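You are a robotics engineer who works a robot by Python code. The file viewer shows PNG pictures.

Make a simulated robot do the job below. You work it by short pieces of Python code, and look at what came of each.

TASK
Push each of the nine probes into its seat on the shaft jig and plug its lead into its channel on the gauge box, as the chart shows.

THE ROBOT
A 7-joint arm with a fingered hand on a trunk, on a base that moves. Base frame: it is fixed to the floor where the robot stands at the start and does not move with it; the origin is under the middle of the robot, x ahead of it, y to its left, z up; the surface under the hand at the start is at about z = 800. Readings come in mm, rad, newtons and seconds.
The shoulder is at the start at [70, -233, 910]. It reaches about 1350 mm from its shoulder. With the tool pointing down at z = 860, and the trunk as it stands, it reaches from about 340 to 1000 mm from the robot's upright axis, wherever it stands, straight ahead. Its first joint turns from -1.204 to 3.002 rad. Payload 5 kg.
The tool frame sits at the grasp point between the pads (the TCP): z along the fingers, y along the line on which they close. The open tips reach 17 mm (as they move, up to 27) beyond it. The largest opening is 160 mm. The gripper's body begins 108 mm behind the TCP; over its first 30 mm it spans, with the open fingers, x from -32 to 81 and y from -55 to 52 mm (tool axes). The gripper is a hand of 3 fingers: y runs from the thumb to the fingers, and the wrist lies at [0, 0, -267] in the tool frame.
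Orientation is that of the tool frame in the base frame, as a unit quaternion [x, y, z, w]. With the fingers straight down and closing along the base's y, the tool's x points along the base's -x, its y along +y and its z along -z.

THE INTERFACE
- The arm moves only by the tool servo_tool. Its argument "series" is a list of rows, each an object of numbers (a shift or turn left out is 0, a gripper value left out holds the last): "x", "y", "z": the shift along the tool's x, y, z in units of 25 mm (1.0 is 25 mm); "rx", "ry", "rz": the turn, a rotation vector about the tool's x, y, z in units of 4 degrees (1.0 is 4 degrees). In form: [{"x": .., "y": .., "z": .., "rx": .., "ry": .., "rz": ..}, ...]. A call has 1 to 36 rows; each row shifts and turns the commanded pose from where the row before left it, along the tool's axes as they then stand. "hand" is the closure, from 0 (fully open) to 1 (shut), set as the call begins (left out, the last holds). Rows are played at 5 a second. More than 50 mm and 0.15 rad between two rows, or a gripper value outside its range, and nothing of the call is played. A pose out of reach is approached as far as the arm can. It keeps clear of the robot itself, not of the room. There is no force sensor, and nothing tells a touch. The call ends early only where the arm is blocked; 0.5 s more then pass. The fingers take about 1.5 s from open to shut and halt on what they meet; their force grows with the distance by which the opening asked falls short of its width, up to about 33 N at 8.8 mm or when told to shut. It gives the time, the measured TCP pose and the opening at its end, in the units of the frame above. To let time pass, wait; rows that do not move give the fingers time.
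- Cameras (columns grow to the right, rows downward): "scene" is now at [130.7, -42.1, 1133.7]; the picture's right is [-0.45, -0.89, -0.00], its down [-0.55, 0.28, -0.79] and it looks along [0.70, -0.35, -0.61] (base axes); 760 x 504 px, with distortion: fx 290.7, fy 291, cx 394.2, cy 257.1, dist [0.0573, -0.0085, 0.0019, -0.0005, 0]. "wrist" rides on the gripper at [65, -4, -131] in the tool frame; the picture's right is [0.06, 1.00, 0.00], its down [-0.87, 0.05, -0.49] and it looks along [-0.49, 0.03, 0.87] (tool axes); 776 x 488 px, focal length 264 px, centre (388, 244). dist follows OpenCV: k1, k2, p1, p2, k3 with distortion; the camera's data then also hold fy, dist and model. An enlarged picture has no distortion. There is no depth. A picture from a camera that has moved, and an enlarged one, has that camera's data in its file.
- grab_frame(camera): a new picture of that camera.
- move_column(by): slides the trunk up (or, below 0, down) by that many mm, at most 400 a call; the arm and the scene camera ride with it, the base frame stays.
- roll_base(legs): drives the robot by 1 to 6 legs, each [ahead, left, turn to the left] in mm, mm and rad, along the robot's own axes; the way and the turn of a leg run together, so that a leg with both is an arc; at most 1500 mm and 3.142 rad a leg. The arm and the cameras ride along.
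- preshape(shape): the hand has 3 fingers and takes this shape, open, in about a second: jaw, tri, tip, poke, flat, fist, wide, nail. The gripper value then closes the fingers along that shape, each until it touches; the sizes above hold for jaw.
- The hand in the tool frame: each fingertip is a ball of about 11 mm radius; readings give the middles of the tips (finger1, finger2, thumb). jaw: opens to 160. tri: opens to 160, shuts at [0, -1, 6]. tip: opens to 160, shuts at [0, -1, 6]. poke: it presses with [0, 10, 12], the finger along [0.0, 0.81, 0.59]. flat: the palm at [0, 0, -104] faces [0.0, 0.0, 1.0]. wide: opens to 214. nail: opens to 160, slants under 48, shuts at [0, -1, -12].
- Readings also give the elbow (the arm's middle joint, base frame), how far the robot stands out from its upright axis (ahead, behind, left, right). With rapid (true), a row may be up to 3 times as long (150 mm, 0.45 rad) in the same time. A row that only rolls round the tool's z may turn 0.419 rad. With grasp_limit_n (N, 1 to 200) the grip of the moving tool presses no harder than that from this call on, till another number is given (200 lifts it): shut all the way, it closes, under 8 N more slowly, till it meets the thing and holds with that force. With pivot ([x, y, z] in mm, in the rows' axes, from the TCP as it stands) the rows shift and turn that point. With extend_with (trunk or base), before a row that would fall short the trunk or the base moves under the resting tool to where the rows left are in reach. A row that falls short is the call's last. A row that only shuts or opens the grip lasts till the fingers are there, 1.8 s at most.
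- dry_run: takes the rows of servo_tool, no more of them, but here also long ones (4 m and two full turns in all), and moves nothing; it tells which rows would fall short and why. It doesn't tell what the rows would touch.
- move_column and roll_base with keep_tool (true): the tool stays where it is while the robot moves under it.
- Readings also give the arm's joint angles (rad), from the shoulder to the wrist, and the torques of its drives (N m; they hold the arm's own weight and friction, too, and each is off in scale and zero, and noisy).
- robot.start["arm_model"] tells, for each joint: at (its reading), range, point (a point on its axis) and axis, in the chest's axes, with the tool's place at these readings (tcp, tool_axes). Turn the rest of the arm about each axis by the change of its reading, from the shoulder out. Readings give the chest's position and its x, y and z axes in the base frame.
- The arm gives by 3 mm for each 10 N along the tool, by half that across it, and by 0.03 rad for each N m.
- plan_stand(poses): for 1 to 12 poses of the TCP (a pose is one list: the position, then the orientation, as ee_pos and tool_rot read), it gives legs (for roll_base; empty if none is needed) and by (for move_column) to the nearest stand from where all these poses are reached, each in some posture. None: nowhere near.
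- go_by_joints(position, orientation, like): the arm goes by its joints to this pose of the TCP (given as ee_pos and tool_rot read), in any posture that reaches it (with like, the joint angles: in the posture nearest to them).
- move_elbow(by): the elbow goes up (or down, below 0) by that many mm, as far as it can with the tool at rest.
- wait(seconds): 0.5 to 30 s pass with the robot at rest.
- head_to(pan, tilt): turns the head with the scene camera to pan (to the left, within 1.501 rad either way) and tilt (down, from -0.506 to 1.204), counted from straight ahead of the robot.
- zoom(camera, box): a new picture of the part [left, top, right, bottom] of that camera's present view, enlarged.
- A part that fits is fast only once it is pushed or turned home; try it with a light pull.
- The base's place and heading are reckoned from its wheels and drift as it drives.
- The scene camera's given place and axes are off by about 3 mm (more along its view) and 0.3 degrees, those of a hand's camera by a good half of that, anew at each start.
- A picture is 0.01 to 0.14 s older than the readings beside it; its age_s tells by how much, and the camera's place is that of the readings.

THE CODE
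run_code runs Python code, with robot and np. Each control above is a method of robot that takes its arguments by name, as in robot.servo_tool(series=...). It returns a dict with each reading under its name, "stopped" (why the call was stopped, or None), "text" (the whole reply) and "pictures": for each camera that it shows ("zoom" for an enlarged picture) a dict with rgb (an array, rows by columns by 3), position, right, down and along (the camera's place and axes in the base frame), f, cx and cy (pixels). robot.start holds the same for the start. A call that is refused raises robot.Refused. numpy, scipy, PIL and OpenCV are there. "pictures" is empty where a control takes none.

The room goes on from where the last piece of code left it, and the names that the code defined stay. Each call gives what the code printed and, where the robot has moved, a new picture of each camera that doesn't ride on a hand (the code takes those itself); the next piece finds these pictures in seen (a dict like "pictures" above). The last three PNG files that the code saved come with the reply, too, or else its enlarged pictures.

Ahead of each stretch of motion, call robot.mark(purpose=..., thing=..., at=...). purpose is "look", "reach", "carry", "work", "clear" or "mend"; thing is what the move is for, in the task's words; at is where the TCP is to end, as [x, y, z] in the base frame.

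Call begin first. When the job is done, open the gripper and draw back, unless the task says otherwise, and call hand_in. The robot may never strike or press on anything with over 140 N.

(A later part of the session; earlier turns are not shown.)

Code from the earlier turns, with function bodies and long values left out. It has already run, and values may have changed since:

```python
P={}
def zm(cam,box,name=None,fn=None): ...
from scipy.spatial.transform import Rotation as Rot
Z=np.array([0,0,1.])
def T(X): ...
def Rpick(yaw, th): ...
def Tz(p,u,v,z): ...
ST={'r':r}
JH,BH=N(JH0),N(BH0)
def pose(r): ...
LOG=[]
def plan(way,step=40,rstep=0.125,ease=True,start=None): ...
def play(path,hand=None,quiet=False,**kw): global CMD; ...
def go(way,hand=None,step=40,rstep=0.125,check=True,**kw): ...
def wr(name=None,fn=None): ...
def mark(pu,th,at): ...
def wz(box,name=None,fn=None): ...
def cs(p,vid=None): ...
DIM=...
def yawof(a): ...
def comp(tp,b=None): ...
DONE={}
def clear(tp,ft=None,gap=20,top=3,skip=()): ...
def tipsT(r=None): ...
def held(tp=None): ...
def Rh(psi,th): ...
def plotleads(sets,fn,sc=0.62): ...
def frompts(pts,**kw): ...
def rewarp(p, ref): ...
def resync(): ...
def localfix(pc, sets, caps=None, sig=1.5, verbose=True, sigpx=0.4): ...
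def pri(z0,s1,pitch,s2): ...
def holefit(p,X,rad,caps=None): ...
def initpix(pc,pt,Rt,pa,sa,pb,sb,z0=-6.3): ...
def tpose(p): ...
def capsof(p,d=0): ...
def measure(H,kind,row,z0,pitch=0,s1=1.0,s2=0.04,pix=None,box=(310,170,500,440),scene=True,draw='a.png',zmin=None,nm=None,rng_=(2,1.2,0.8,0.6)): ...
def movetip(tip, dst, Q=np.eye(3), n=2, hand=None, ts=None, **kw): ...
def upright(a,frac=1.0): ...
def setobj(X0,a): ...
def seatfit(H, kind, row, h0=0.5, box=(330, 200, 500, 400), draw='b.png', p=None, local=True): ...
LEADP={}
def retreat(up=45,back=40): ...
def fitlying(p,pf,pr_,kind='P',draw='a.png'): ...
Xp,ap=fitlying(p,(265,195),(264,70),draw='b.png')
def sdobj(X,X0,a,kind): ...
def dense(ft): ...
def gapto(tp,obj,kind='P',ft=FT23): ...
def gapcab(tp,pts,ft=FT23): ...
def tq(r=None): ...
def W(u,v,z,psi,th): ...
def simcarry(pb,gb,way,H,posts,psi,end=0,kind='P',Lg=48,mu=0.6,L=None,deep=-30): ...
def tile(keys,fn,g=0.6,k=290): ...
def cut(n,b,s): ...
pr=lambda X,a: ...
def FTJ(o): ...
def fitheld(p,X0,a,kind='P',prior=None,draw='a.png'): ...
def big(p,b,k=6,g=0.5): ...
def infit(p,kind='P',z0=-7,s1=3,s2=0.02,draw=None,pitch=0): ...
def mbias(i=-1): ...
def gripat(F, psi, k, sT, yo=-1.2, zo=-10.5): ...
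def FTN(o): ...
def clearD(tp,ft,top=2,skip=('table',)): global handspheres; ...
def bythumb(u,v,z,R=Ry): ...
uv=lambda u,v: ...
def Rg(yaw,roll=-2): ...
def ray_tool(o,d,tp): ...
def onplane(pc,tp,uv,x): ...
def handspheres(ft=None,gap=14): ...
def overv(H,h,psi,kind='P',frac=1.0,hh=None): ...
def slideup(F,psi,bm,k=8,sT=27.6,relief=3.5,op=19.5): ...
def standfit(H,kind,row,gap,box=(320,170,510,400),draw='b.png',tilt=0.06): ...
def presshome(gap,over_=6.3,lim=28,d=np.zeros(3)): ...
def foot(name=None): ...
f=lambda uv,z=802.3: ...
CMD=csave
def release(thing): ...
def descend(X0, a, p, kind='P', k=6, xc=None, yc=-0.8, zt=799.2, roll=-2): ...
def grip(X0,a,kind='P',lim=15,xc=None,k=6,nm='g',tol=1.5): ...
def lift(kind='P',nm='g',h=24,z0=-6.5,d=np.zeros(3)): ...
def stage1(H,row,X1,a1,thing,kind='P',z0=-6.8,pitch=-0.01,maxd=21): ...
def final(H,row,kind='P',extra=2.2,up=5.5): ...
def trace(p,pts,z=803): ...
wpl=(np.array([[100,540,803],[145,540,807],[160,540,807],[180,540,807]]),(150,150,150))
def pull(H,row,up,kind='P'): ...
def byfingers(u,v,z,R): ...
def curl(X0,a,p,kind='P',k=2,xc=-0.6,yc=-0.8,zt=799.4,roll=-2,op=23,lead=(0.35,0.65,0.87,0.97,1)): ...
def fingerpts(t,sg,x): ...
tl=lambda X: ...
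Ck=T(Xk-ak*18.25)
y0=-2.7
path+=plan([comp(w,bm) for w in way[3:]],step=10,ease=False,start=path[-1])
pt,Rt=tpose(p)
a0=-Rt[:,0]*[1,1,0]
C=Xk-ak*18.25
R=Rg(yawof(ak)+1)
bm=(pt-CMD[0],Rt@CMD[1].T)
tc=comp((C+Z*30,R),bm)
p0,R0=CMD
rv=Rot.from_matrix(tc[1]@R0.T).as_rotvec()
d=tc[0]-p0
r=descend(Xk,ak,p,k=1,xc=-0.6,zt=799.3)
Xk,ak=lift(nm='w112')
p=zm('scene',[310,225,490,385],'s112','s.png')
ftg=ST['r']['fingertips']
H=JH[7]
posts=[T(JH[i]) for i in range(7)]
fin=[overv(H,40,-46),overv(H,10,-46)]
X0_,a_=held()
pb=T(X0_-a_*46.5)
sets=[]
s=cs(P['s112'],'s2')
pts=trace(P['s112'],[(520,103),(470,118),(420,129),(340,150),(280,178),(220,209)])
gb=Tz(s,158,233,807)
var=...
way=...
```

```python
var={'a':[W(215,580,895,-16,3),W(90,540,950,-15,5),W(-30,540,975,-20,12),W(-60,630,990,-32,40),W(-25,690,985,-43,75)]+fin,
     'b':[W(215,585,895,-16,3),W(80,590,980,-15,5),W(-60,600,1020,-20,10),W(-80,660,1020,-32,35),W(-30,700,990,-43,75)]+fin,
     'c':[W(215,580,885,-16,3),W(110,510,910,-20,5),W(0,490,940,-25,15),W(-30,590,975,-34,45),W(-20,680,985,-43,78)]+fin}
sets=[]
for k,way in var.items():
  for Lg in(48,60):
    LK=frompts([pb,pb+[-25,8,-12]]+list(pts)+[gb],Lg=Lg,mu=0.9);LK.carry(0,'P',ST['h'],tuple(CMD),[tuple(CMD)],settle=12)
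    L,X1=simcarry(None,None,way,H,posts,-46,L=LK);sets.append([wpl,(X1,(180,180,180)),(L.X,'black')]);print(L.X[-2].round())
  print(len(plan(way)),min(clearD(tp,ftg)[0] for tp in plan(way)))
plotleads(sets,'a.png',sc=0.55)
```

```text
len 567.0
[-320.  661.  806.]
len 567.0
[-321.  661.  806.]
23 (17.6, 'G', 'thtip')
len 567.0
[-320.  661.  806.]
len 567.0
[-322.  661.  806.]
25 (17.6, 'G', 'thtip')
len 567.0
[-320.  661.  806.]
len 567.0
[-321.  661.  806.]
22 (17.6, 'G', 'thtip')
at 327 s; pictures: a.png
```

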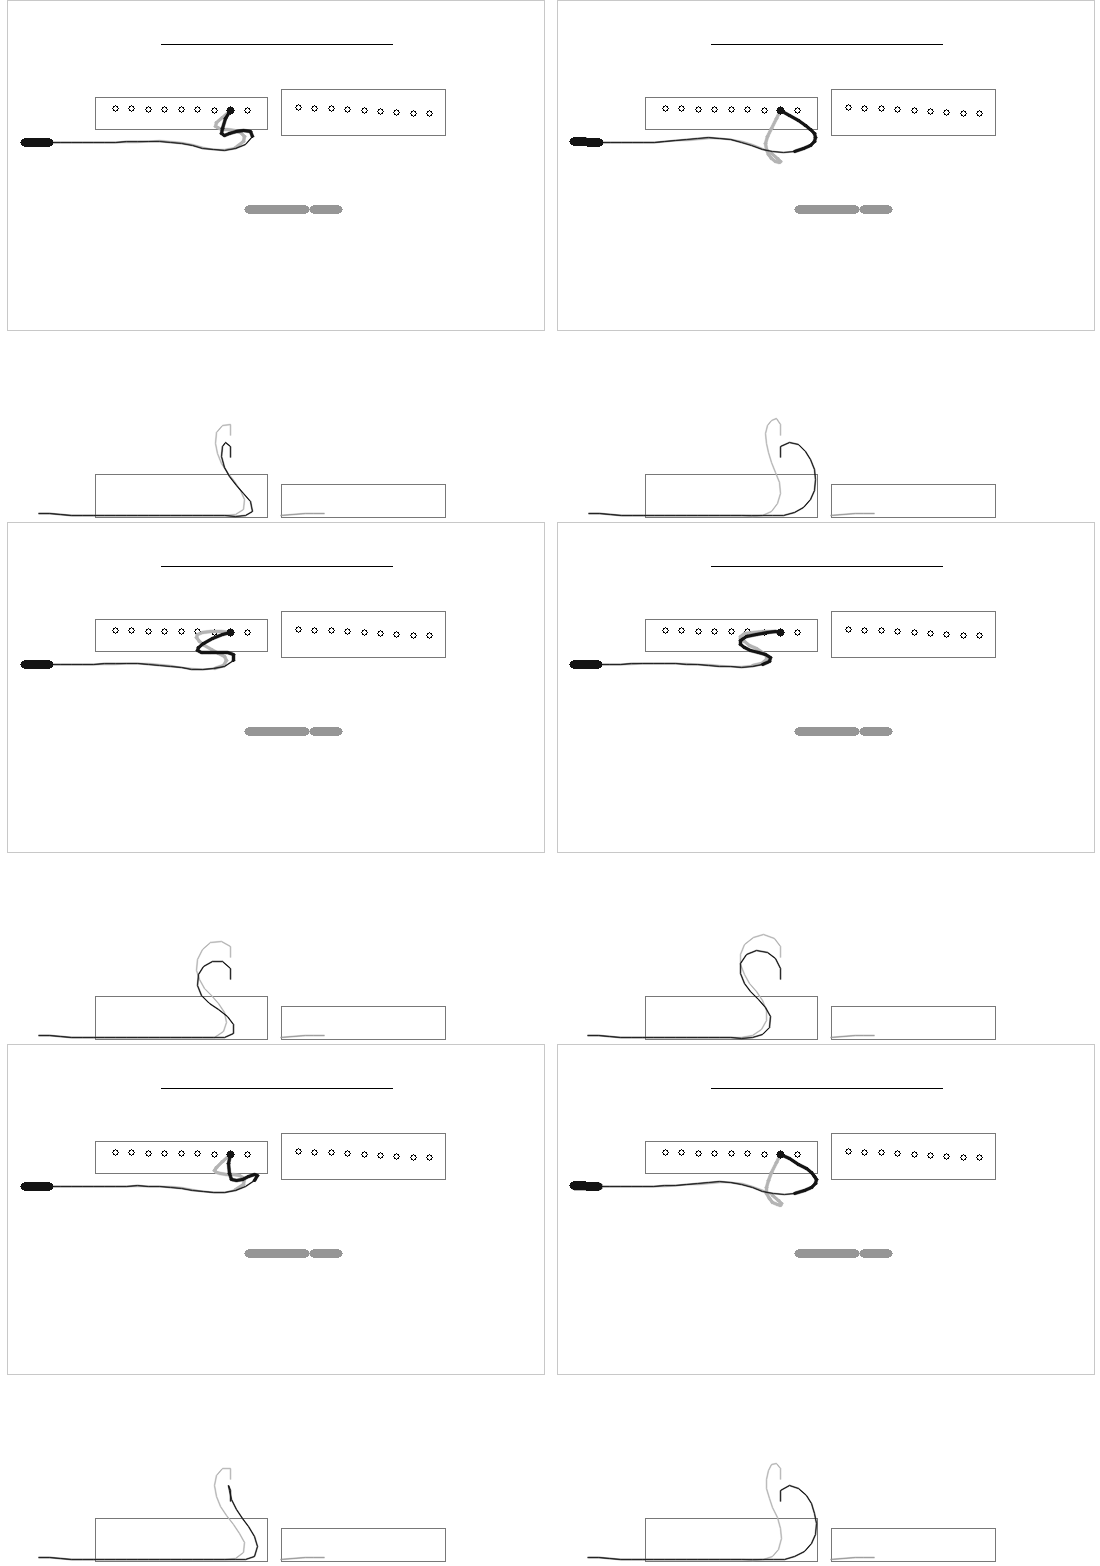

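```python
way=[W(215,585,895,-16,3),W(80,590,980,-15,5),W(-50,600,1020,-20,10),W(-70,655,1022,-32,35),W(-27,697,992,-43,75)]+fin
r=go(way);print(r['fingertips'])
p=wr('w113f','w.png');p=zm('scene',[310,225,490,385],'s113','s.png')
if r['opening']>2:
    X1,a1=measure(H,'P',JH[7:9],-6.3,nm='w113',pitch=-0.015)
```

```text
t 331.9 T [  7.3 724.6 941.1] err [ 1.3 -0.6 -0.1] erot [ 0.05  0.48 -0.19] open 4.8 q [0.4, 1.16, -1.2, 1.52, 0.55, 0.6, 2.71] trunk 57.0
[[14.6, 12.0, -11.8], [-15.3, 10.8, -12.1], [0.1, -16.2, -12.9]]
holes 2 cam shift [-0.49 -0.95  0.39] res px 0.06 rad [4.59 4.55]
no holes
(75, 0.92) tool [-19.26  -1.83  -6.62] [-1.   -0.02 -0.03] tip-hole [-0.02 -2.49 11.93] axis [ 0.01 -0.02 -1.  ] {'ring0': -0.08, 'ring2': 0.08, 'sec0': -0.13, 'sec1': -0.21, 'sec2': -0.12, 'sec3': 0.03}
(124, 0.9) tool [-19.36  -1.84  -6.48] [-1.   -0.02 -0.03] tip-hole [-0.12 -2.39 11.83] axis [ 0.01 -0.02 -1.  ] {'ring0': -0.08, 'ring1': 0.06, 'ring2': 0.08, 'sec0': -0.12, 'sec1': -0.21, 'sec2': -0.11, 'sec3': 0.04}
at 332 s; pictures: scene, w.png, s.png, a.png
```

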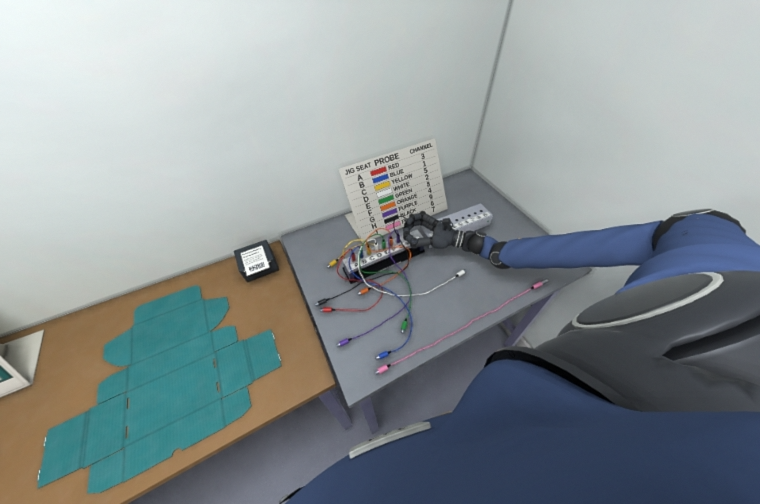

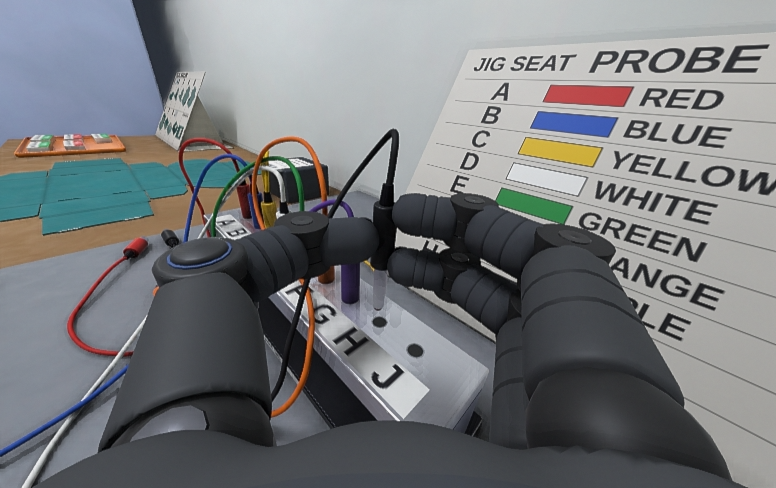

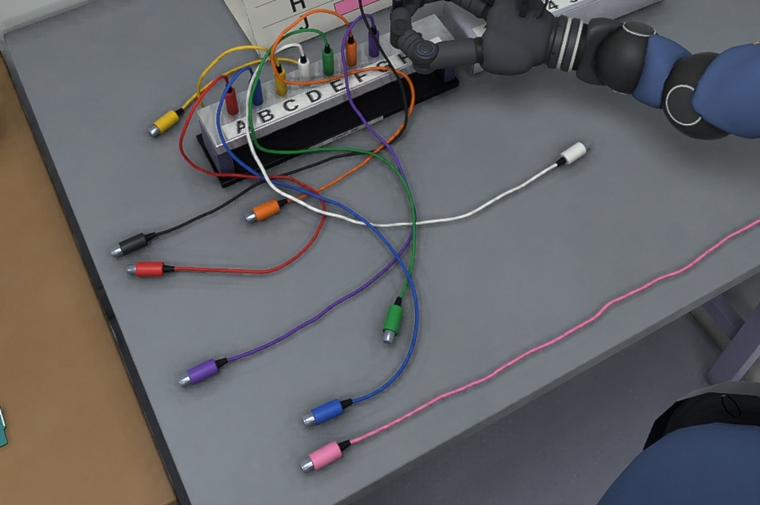

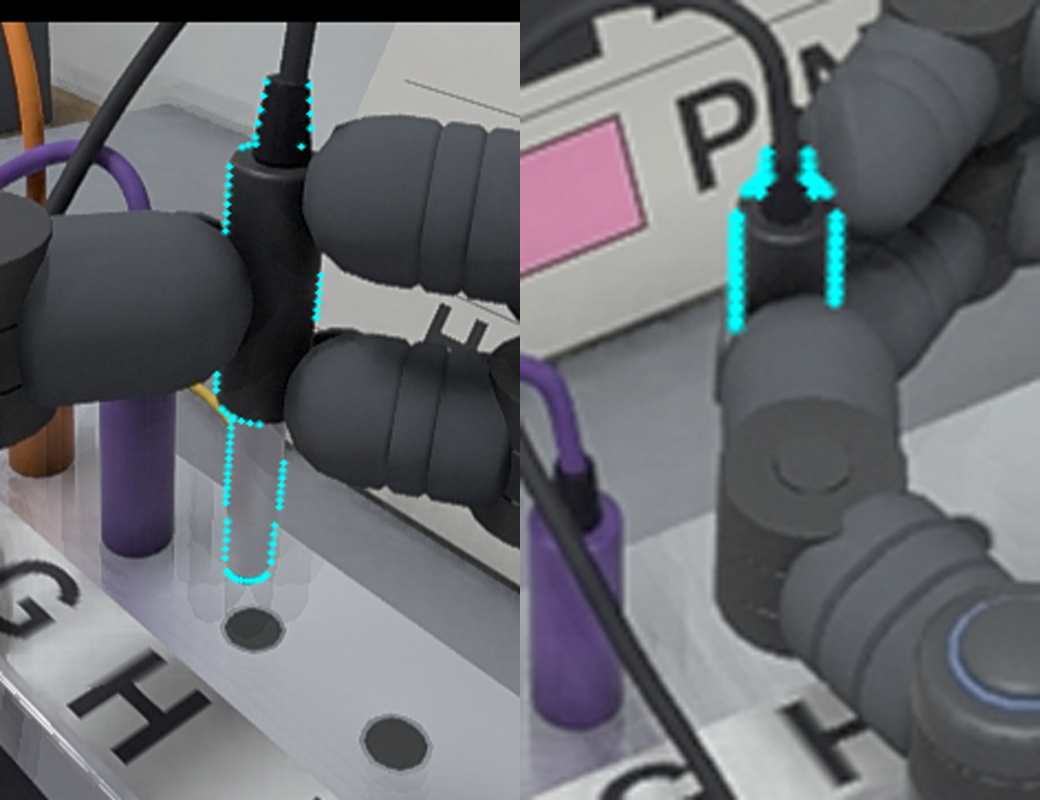

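```python
import inspect
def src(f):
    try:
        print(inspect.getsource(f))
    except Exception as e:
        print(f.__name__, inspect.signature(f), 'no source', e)
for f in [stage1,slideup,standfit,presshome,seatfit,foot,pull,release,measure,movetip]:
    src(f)
print(H,X1,a1)
```

```text
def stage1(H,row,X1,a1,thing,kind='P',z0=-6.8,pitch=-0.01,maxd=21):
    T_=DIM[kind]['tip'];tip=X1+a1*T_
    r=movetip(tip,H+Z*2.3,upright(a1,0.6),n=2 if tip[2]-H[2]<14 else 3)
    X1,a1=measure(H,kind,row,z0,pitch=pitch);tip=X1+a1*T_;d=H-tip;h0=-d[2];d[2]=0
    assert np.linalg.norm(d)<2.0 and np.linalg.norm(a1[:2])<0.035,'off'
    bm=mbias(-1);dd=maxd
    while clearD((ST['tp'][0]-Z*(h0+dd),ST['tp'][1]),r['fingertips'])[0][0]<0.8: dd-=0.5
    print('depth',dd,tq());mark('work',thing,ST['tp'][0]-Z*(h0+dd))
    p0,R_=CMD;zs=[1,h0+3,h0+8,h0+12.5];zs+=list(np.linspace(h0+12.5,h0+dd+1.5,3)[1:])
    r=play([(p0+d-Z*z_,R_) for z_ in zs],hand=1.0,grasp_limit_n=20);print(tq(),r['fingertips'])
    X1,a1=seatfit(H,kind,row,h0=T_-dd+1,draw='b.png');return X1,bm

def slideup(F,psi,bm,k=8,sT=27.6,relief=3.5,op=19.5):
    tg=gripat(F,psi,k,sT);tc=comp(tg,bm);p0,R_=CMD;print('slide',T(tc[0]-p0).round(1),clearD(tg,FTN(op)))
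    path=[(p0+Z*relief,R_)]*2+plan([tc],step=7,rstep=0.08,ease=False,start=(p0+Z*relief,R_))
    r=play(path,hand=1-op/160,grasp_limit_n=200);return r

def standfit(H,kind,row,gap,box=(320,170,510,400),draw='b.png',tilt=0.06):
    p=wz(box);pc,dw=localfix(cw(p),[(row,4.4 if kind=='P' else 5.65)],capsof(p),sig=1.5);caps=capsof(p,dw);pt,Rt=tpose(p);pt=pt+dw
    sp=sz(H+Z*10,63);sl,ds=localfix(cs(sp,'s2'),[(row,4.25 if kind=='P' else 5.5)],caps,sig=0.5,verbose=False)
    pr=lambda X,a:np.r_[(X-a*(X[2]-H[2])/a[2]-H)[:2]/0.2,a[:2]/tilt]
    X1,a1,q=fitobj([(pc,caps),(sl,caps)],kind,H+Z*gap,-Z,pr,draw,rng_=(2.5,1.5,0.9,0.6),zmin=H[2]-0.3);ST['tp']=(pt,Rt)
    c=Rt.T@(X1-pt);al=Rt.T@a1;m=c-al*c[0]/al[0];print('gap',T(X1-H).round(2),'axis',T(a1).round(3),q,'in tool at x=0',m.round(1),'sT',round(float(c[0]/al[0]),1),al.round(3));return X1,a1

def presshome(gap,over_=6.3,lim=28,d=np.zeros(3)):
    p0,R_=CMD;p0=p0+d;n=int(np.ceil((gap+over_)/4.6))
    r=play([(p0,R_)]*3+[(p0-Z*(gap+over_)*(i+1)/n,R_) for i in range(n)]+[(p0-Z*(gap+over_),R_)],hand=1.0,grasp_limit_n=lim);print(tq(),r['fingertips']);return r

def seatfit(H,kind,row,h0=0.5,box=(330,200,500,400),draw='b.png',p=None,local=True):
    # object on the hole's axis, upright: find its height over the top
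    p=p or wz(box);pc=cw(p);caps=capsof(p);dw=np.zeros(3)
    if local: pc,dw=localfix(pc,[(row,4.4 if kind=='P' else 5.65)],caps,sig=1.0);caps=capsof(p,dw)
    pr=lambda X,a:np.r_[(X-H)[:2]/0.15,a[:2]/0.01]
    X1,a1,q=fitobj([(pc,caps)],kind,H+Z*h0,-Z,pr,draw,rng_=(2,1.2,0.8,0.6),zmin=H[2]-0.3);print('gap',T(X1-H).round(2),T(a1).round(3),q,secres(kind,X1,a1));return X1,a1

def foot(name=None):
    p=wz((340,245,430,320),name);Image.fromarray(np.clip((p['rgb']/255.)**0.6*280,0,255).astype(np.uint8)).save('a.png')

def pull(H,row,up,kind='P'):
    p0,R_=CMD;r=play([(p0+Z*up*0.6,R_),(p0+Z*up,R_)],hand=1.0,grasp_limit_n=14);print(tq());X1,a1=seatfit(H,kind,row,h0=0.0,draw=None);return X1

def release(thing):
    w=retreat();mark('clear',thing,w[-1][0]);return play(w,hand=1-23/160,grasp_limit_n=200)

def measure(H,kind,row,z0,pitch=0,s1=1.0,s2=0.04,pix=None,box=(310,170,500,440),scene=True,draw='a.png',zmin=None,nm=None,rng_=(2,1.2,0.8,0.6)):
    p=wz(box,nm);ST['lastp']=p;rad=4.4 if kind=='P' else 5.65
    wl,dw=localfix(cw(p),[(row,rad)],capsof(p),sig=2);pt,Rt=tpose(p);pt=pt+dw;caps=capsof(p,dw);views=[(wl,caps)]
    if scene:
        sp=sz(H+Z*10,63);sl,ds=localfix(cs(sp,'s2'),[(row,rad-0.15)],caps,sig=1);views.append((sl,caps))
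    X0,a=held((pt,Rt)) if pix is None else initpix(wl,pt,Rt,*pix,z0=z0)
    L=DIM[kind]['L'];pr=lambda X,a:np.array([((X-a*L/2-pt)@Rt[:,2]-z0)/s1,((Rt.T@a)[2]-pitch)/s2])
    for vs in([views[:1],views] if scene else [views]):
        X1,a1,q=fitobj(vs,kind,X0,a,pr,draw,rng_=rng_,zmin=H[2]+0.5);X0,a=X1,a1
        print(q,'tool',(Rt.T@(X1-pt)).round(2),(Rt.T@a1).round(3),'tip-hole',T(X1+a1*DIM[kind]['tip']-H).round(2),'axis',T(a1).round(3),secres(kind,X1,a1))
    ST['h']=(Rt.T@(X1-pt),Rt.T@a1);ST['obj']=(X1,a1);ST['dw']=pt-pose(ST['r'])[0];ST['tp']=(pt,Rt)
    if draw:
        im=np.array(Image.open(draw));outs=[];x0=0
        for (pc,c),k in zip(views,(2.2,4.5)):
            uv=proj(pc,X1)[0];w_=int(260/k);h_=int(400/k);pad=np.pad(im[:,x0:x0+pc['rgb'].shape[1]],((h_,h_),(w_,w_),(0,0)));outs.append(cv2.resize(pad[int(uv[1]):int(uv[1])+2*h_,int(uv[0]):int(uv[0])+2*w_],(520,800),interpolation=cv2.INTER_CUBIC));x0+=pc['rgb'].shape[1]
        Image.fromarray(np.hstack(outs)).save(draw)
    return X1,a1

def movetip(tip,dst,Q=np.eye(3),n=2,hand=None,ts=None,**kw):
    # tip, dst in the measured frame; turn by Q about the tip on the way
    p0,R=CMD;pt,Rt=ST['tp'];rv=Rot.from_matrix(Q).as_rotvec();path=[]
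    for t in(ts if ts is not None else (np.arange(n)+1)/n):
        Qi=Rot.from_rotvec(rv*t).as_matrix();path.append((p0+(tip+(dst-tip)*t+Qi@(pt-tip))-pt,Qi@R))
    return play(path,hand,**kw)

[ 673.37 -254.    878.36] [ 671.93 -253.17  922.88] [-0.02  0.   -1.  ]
at 332 s; pictures: none, as the robot has not moved
```

```python
row=JH[8:9]
X1,bm=stage1(H,row,X1,a1,'push black probe into seat H',z0=-6.2,pitch=-0.025)
```

```text
t 332.8 T [  6.9 726.9 931.7] err [ 0.6 -0.  -0.1] erot [-0.26  0.61 -0.16] open 4.8 q [0.39, 1.14, -1.2, 1.5, 0.56, 0.62, 2.71] trunk 57.0
holes 1 cam shift [-1.54 -0.36  0.45] res px 0.02 rad [4.44]
holes 1 cam shift [0.   0.06 0.04] res px 0.01 rad [3.99]
(76, 0.96) tool [-19.35  -1.82  -6.18] [-1.   -0.02 -0.02] tip-hole [-1.42  1.84  0.65] axis [-0.01 -0.   -1.  ] {'ring0': 0.01, 'ring1': 0.04, 'ring2': -0.02, 'sec0': -0.12, 'sec1': -0.2, 'sec2': -0.01, 'sec3': 0.03}
(120, 0.88) tool [-18.85  -1.81  -6.77] [-1.   -0.02 -0.02] tip-hole [-0.99  1.37  1.15] axis [-0.01 -0.   -1.  ] {'ring0': 0.13, 'ring2': -0.08, 'sec0': -0.14, 'sec1': -0.21, 'sec2': -0.05, 'sec3': -0.01}
depth 21 [19.84 37.08 15.19  4.78  3.39  0.8  -0.31]
t 334.5 T [  7.  725.8 910.8] err [-0.3  0.3  2.6] erot [-0.02  0.38 -0.18] open 3.5 q [0.38, 1.1, -1.19, 1.45, 0.57, 0.64, 2.7] trunk 57.0
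[16.05 33.47 10.29  3.24  0.87  0.57 -0.27] [[14.6, 12.0, -11.8], [-15.3, 10.8, -12.1], [0.6, -15.5, -13.4]]
holes 1 cam shift [-2.04  0.12  1.3 ] res px 0.07 rad [4.41]
gap [-0.06 -0.06 13.24] [ 0.01  0.01 -1.  ] (31, 0.81) {'ring0': 0.01, 'sec0': -0.1}
at 334 s; pictures: scene, a.png, b.png
```

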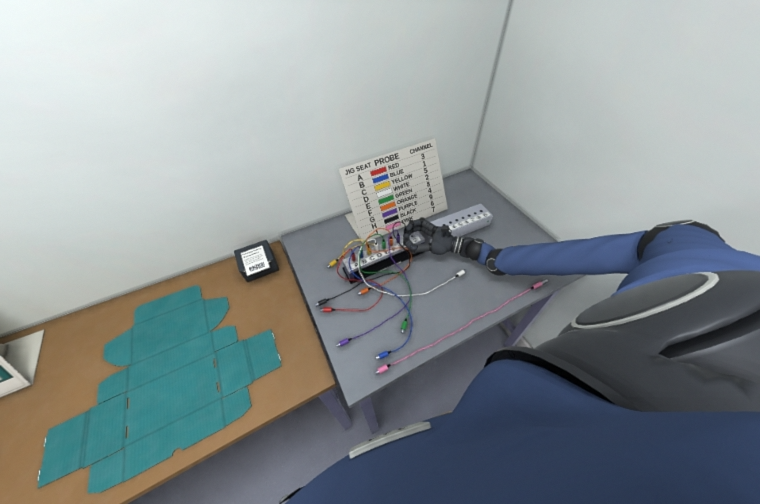

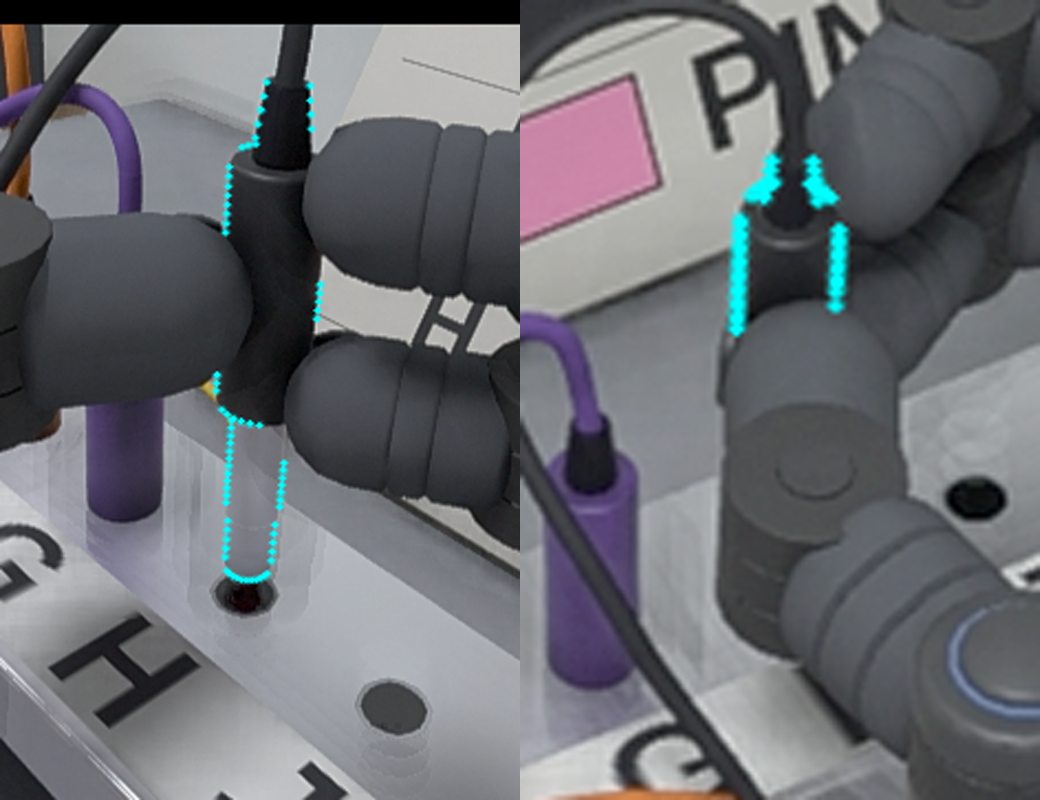

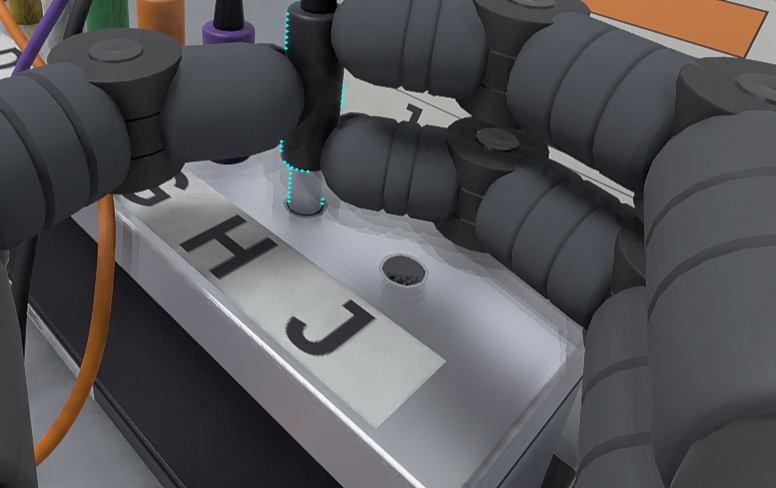

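```python
gap=float(X1[2]-H[2])
r=slideup(H+Z*gap,-46,bm,sT=28)
X1,a1=standfit(H,'P',row,gap)
```

```text
slide [-3.4  2.6 12.2] [(5.4, 'G', 'thtip'), (18.2, 'jig', 'f2tip')]
t 335.7 T [  2.2 728.7 920.5] err [-1.7  0.5  0.1] erot [ 0.13  0.46 -0.37] open 19.5 q [0.42, 1.13, -1.25, 1.48, 0.57, 0.6, 2.58] trunk 57.0
holes 1 cam shift [-1.62 -0.44  0.28] res px 0.02 rad [4.26]
no holes
gap [-0.16  0.26 12.9 ] axis [ 0.01 -0.02 -1.  ] (142, 0.75) in tool at x=0 [  0.   -0.2 -10.3] sT 28.8 [-0.99 -0.14 -0.03]
at 336 s; pictures: scene, b.png
```

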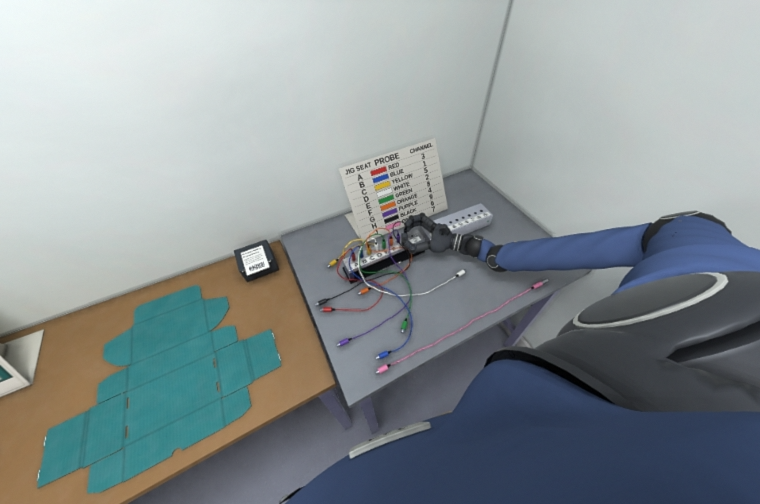

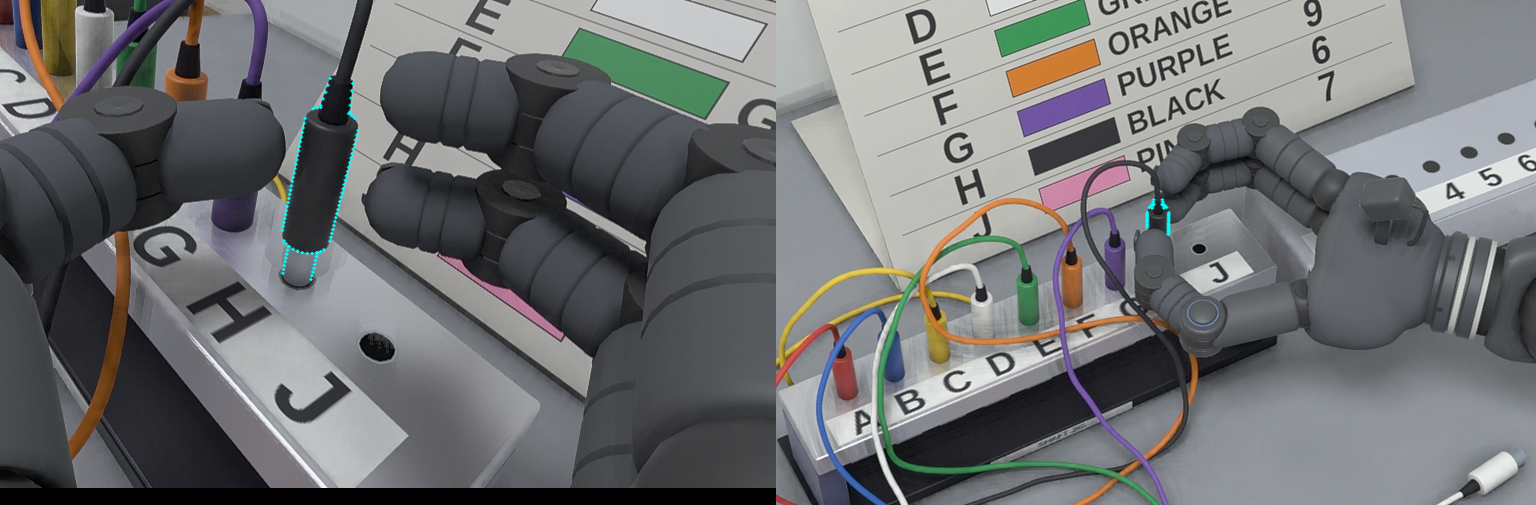

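```python
gap=float(X1[2]-H[2])
r=presshome(gap,over_=7.5,lim=200)
X1,a1=seatfit(H,'P',row,h0=0.3);foot()
```

```text
t 338.1 T [  2.5 728.7 906.9] err [-1.4  0.5  6.9] erot [ 0.24  0.44 -0.47] open 5.1 q [0.41, 1.1, -1.24, 1.45, 0.57, 0.62, 2.58] trunk 57.0
[12.36 33.52  6.9  -1.31 -0.93 -1.21 -0.36] [[14.9, 12.3, -12.2], [-15.3, 10.4, -12.3], [-0.4, -15.0, -13.9]]
holes 1 cam shift [-1.39 -0.32  0.35] res px 0.04 rad [4.26]
gap [ 0.04  0.03 -0.55] [-0. -0. -1.] (41, 0.98) {'ring0': 0.01, 'sec0': -0.07}
at 338 s; pictures: scene, b.png, a.png
```

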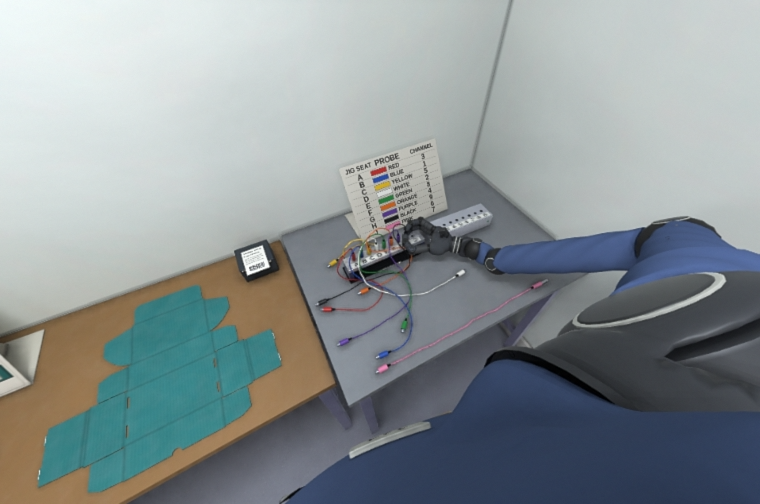

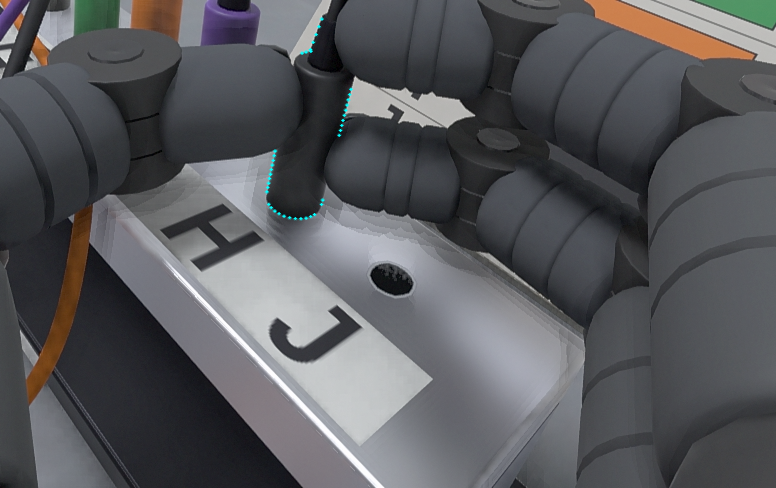

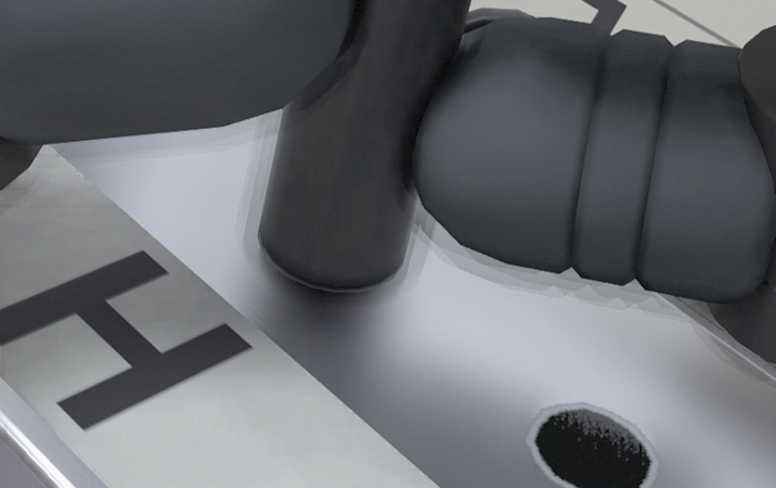

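```python
X1=pull(H,row,9.0)
if X1[2]-H[2]<0.3:
    DONE['H']=(H.copy(),'P');r=release('black probe')
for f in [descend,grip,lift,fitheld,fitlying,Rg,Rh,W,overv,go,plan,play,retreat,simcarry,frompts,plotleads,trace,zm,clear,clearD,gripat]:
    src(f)
```

```text
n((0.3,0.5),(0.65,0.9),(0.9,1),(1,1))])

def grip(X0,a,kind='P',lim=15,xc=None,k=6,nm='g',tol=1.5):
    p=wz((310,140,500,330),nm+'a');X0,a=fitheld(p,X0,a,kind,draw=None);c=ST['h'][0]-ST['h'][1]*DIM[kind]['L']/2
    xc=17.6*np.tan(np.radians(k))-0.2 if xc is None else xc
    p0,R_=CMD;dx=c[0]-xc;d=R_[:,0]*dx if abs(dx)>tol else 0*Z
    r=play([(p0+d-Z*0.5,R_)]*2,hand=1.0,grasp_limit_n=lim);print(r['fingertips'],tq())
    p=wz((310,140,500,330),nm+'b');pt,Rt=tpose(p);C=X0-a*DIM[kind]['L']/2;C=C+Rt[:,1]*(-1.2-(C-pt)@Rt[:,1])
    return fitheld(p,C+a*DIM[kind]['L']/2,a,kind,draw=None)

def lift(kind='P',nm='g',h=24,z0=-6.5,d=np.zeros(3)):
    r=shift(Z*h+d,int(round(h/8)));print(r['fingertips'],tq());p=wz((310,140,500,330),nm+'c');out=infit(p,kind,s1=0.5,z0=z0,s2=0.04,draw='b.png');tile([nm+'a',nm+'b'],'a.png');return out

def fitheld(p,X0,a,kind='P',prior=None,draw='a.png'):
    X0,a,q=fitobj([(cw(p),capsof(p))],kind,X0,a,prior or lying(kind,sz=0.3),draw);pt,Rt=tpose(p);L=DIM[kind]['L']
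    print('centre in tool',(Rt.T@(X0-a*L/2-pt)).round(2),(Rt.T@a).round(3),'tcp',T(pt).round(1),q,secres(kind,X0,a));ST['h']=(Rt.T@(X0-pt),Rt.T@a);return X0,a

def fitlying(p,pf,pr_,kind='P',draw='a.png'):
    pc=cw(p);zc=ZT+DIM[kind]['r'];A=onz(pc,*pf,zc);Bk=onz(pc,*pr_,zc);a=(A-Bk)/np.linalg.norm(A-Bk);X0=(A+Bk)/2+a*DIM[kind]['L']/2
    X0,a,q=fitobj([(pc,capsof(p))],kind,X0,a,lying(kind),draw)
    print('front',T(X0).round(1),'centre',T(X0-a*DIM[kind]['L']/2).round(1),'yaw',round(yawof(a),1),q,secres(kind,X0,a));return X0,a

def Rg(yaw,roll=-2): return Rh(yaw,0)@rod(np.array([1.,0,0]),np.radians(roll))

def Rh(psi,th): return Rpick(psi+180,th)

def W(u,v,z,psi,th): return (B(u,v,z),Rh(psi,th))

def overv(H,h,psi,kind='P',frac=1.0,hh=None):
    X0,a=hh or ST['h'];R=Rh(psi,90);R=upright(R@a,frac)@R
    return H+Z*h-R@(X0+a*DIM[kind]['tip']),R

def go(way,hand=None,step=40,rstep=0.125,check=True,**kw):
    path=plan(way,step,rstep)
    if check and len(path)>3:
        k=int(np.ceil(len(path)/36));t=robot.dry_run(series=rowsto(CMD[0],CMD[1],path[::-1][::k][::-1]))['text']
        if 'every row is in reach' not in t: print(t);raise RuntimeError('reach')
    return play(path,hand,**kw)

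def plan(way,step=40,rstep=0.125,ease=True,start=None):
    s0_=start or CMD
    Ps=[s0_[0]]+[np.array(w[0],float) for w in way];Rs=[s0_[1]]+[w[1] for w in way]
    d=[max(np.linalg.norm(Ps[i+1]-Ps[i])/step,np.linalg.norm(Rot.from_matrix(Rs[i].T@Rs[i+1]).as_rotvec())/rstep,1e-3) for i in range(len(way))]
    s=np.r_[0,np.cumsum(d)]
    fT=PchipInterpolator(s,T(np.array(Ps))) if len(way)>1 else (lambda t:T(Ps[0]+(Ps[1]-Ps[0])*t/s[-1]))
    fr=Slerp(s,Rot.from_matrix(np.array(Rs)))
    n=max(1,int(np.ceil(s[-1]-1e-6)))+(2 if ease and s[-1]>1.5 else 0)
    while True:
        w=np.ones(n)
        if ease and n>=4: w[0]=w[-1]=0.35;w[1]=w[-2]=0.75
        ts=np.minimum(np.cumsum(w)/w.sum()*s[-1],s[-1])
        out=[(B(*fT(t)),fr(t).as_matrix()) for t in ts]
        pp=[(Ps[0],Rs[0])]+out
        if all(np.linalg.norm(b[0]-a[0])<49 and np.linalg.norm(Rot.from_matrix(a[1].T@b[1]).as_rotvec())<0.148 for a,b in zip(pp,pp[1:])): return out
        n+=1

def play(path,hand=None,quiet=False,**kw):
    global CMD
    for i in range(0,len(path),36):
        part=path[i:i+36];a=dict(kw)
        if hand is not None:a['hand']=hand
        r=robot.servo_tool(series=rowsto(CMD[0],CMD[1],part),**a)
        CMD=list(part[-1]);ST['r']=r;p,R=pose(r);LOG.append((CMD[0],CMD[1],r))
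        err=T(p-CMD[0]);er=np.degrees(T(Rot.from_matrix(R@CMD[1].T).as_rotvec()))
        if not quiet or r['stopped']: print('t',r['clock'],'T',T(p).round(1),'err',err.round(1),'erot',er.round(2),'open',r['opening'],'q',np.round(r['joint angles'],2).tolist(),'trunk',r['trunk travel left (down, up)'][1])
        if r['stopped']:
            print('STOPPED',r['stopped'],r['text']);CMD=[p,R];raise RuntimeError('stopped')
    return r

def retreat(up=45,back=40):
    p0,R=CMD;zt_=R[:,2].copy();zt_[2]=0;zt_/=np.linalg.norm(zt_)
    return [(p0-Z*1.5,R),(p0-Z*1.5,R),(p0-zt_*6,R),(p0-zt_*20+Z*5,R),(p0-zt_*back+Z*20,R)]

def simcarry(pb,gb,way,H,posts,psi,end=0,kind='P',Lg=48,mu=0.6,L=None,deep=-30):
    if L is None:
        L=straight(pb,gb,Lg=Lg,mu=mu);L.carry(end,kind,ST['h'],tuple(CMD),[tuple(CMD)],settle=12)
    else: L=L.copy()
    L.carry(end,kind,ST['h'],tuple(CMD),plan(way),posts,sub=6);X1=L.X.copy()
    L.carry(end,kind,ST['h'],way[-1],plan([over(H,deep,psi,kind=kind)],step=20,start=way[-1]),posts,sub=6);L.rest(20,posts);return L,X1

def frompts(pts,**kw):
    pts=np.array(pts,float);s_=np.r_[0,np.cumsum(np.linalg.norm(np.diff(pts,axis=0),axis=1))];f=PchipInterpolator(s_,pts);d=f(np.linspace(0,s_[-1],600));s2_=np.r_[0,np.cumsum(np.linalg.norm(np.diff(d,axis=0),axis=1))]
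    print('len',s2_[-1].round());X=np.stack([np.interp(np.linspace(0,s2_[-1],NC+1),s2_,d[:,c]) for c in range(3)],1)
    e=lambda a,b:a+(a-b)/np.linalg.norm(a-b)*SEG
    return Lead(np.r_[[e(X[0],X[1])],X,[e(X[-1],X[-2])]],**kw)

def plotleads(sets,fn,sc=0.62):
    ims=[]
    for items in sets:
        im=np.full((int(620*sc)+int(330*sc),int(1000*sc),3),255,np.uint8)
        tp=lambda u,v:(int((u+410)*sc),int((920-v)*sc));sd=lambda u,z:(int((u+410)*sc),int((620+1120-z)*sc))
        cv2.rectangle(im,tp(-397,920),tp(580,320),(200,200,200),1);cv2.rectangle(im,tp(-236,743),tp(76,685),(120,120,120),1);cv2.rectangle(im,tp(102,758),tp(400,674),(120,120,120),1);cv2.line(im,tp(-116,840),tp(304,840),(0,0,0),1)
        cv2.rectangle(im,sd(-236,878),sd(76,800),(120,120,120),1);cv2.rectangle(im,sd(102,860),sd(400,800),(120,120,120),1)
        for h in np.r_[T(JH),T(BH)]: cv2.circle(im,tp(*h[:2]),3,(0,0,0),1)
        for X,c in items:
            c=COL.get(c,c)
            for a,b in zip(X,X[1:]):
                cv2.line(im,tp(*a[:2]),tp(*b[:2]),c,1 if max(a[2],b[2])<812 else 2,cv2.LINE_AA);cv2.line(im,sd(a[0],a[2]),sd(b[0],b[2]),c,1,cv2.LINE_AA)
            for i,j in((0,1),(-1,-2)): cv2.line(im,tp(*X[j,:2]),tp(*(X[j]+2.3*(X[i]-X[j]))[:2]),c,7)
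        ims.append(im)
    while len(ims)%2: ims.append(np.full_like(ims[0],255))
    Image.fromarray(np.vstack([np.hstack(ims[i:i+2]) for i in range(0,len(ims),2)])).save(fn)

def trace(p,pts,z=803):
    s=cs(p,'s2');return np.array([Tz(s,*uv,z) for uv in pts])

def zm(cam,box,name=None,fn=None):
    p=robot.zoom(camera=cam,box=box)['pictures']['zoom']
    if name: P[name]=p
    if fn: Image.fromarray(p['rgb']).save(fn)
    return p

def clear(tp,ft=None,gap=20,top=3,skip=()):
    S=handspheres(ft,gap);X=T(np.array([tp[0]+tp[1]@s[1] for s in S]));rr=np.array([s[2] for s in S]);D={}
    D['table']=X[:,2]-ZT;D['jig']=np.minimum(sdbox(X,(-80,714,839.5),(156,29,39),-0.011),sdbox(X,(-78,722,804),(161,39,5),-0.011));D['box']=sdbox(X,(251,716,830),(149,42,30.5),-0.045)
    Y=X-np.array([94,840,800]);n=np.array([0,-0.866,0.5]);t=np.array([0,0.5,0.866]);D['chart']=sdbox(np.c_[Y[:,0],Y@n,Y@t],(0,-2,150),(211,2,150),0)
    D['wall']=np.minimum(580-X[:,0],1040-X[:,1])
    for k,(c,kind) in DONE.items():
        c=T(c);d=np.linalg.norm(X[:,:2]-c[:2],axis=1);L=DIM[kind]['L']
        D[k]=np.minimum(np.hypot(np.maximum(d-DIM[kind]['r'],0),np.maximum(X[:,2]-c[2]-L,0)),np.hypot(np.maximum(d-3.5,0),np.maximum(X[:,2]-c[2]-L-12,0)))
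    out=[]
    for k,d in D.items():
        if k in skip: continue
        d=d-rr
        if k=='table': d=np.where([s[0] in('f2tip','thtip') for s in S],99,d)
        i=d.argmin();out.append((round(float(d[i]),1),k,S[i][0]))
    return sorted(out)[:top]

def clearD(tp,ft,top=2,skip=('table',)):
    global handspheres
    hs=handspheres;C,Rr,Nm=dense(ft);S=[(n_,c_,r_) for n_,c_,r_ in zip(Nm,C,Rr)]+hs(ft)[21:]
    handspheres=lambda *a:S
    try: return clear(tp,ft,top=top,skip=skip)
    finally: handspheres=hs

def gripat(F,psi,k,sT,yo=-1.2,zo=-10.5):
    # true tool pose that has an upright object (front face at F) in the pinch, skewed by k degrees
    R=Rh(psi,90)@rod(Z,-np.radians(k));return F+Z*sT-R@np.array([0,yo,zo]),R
at 340 s; pictures: scene, 646_zoom.png
```

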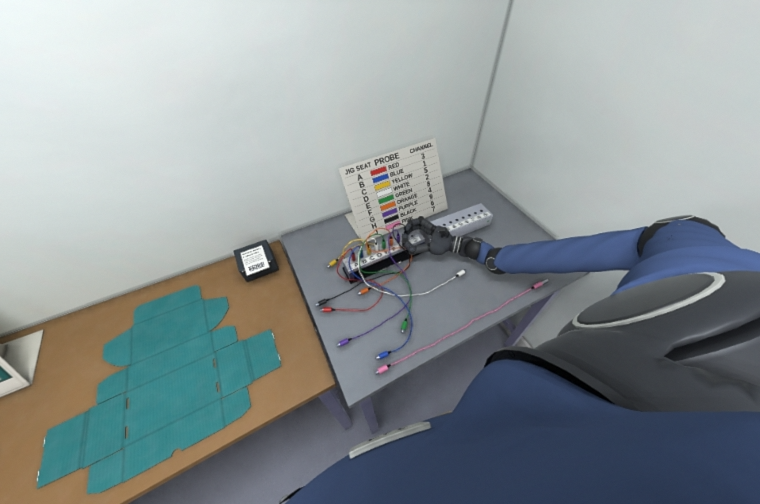

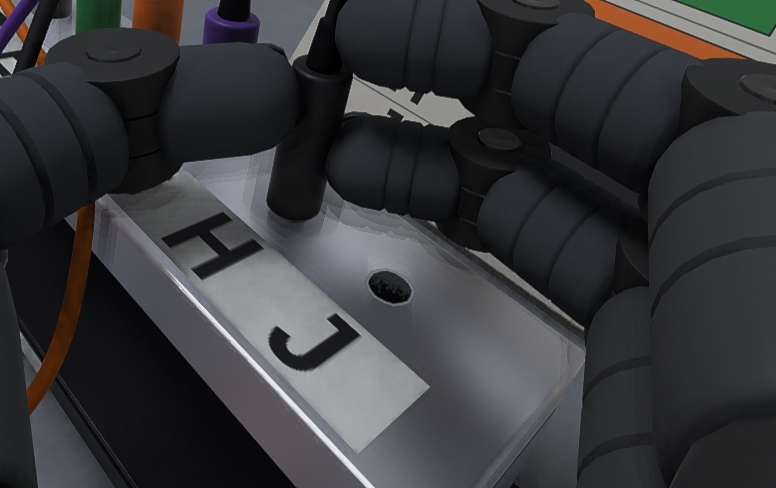

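```python
print(DONE.keys(),T(X1-H),T(CMD[0]))
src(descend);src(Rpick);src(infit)
print(T(Xp),T(ap),np.round(LEADP['pink'],0) if not isinstance(LEADP['pink'],tuple) else LEADP['pink'])
print(DIM)
p=zm('scene',[310,205,560,385],'all1','a.png')
```

```text
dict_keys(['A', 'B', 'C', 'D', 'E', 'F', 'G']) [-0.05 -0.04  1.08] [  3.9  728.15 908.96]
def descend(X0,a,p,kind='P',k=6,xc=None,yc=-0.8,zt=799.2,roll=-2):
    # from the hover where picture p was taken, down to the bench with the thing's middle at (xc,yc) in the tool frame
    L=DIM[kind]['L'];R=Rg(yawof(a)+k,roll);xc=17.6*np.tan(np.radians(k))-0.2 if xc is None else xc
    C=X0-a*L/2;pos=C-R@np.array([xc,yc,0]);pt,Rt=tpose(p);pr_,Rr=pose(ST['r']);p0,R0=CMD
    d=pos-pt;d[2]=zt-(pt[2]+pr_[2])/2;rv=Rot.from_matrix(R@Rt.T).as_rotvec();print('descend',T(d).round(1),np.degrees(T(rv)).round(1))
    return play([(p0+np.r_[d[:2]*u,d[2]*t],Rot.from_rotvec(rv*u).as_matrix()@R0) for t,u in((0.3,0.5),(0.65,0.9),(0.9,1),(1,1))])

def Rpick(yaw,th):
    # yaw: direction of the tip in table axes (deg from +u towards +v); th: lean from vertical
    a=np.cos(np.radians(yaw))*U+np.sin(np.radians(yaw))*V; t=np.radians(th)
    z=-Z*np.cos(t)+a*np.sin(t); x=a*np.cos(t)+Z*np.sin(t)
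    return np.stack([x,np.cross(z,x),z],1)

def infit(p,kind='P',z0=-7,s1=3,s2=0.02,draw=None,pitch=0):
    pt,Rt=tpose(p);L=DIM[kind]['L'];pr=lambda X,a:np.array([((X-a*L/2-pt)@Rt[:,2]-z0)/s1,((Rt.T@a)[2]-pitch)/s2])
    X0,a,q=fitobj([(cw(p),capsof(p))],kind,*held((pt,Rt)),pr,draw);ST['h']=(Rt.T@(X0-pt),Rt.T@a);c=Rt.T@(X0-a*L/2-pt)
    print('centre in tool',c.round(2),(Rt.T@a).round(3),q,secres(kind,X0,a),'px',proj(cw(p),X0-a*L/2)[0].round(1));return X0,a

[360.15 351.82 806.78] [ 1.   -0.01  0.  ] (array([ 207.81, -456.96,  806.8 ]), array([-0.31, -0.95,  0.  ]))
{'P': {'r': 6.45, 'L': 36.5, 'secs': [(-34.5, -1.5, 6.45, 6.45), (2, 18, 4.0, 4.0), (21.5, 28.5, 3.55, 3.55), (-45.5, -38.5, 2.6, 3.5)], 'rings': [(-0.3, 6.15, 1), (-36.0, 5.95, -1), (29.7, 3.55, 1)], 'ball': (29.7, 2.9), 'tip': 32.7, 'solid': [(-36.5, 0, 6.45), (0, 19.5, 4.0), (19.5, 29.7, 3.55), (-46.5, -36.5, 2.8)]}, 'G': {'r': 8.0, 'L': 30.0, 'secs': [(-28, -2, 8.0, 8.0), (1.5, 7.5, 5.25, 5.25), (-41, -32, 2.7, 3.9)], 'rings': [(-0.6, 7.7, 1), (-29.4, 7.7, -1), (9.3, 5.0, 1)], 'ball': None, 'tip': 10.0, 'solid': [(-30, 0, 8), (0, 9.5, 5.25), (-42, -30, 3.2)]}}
at 340 s; pictures: a.png
```

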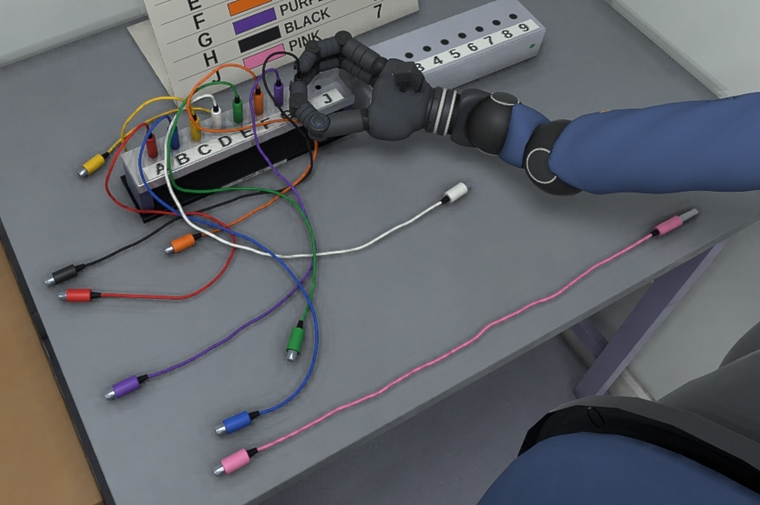

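```python
foot('hpull')
X1,a1=seatfit(H,'P',row,h0=1.0)
for l in LOG[-3:]:
    r_=l[2];print(r_['clock'],T(l[0]).round(1),T(pose(r_)[0]).round(1),r_['opening'],r_['fingertips'],np.round(r_['joint torques'] if 'joint torques' in r_ else [],2))
print(r_.keys());print(tq())
```

```text
holes 1 cam shift [-0.57  0.25  0.52] res px 0.03 rad [4.34]
gap [-0.05 -0.04  1.09] [ 0.01  0.   -1.  ] (45, 0.98) {'ring0': -0.0, 'sec0': -0.11}
335.7 [  3.9 728.2 920.4] [  2.2 728.7 920.5] 19.5 [[15.2, 20.4, -11.2], [-15.8, 20.3, -12.0], [0.3, -21.5, -13.1]] [20.88 35.42 15.01  4.12  3.27  0.92 -0.23]
338.1 [  3.9 728.2 900. ] [  2.5 728.7 906.9] 5.1 [[14.9, 12.3, -12.2], [-15.3, 10.4, -12.3], [-0.4, -15.0, -13.9]] [12.36 33.52  6.9  -1.31 -0.93 -1.21 -0.36]
339.7 [  3.9 728.2 909. ] [  2.9 727.2 909.1] 4.6 [[14.9, 12.3, -12.2], [-15.1, 12.3, -12.3], [-0.2, -15.3, -12.9]] [26.53 37.39 19.57  7.44  5.74  1.65 -0.36]
dict_keys(['stopped', 'text', 'clock', 'ee_pos', 'tool_rot', 'opening', 'shape', 'fingertips', 'joint angles', 'joint torques', 'elbow', "joints allow a turn about the tool's z of", 'trunk travel left (down, up)', 'robot x, y, heading', 'stands out', 'chest position', 'chest axes', 'head pan, tilt', 'pictures'])
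[26.53 37.39 19.57  7.44  5.74  1.65 -0.36]
at 340 s; pictures: a.png, b.png
```

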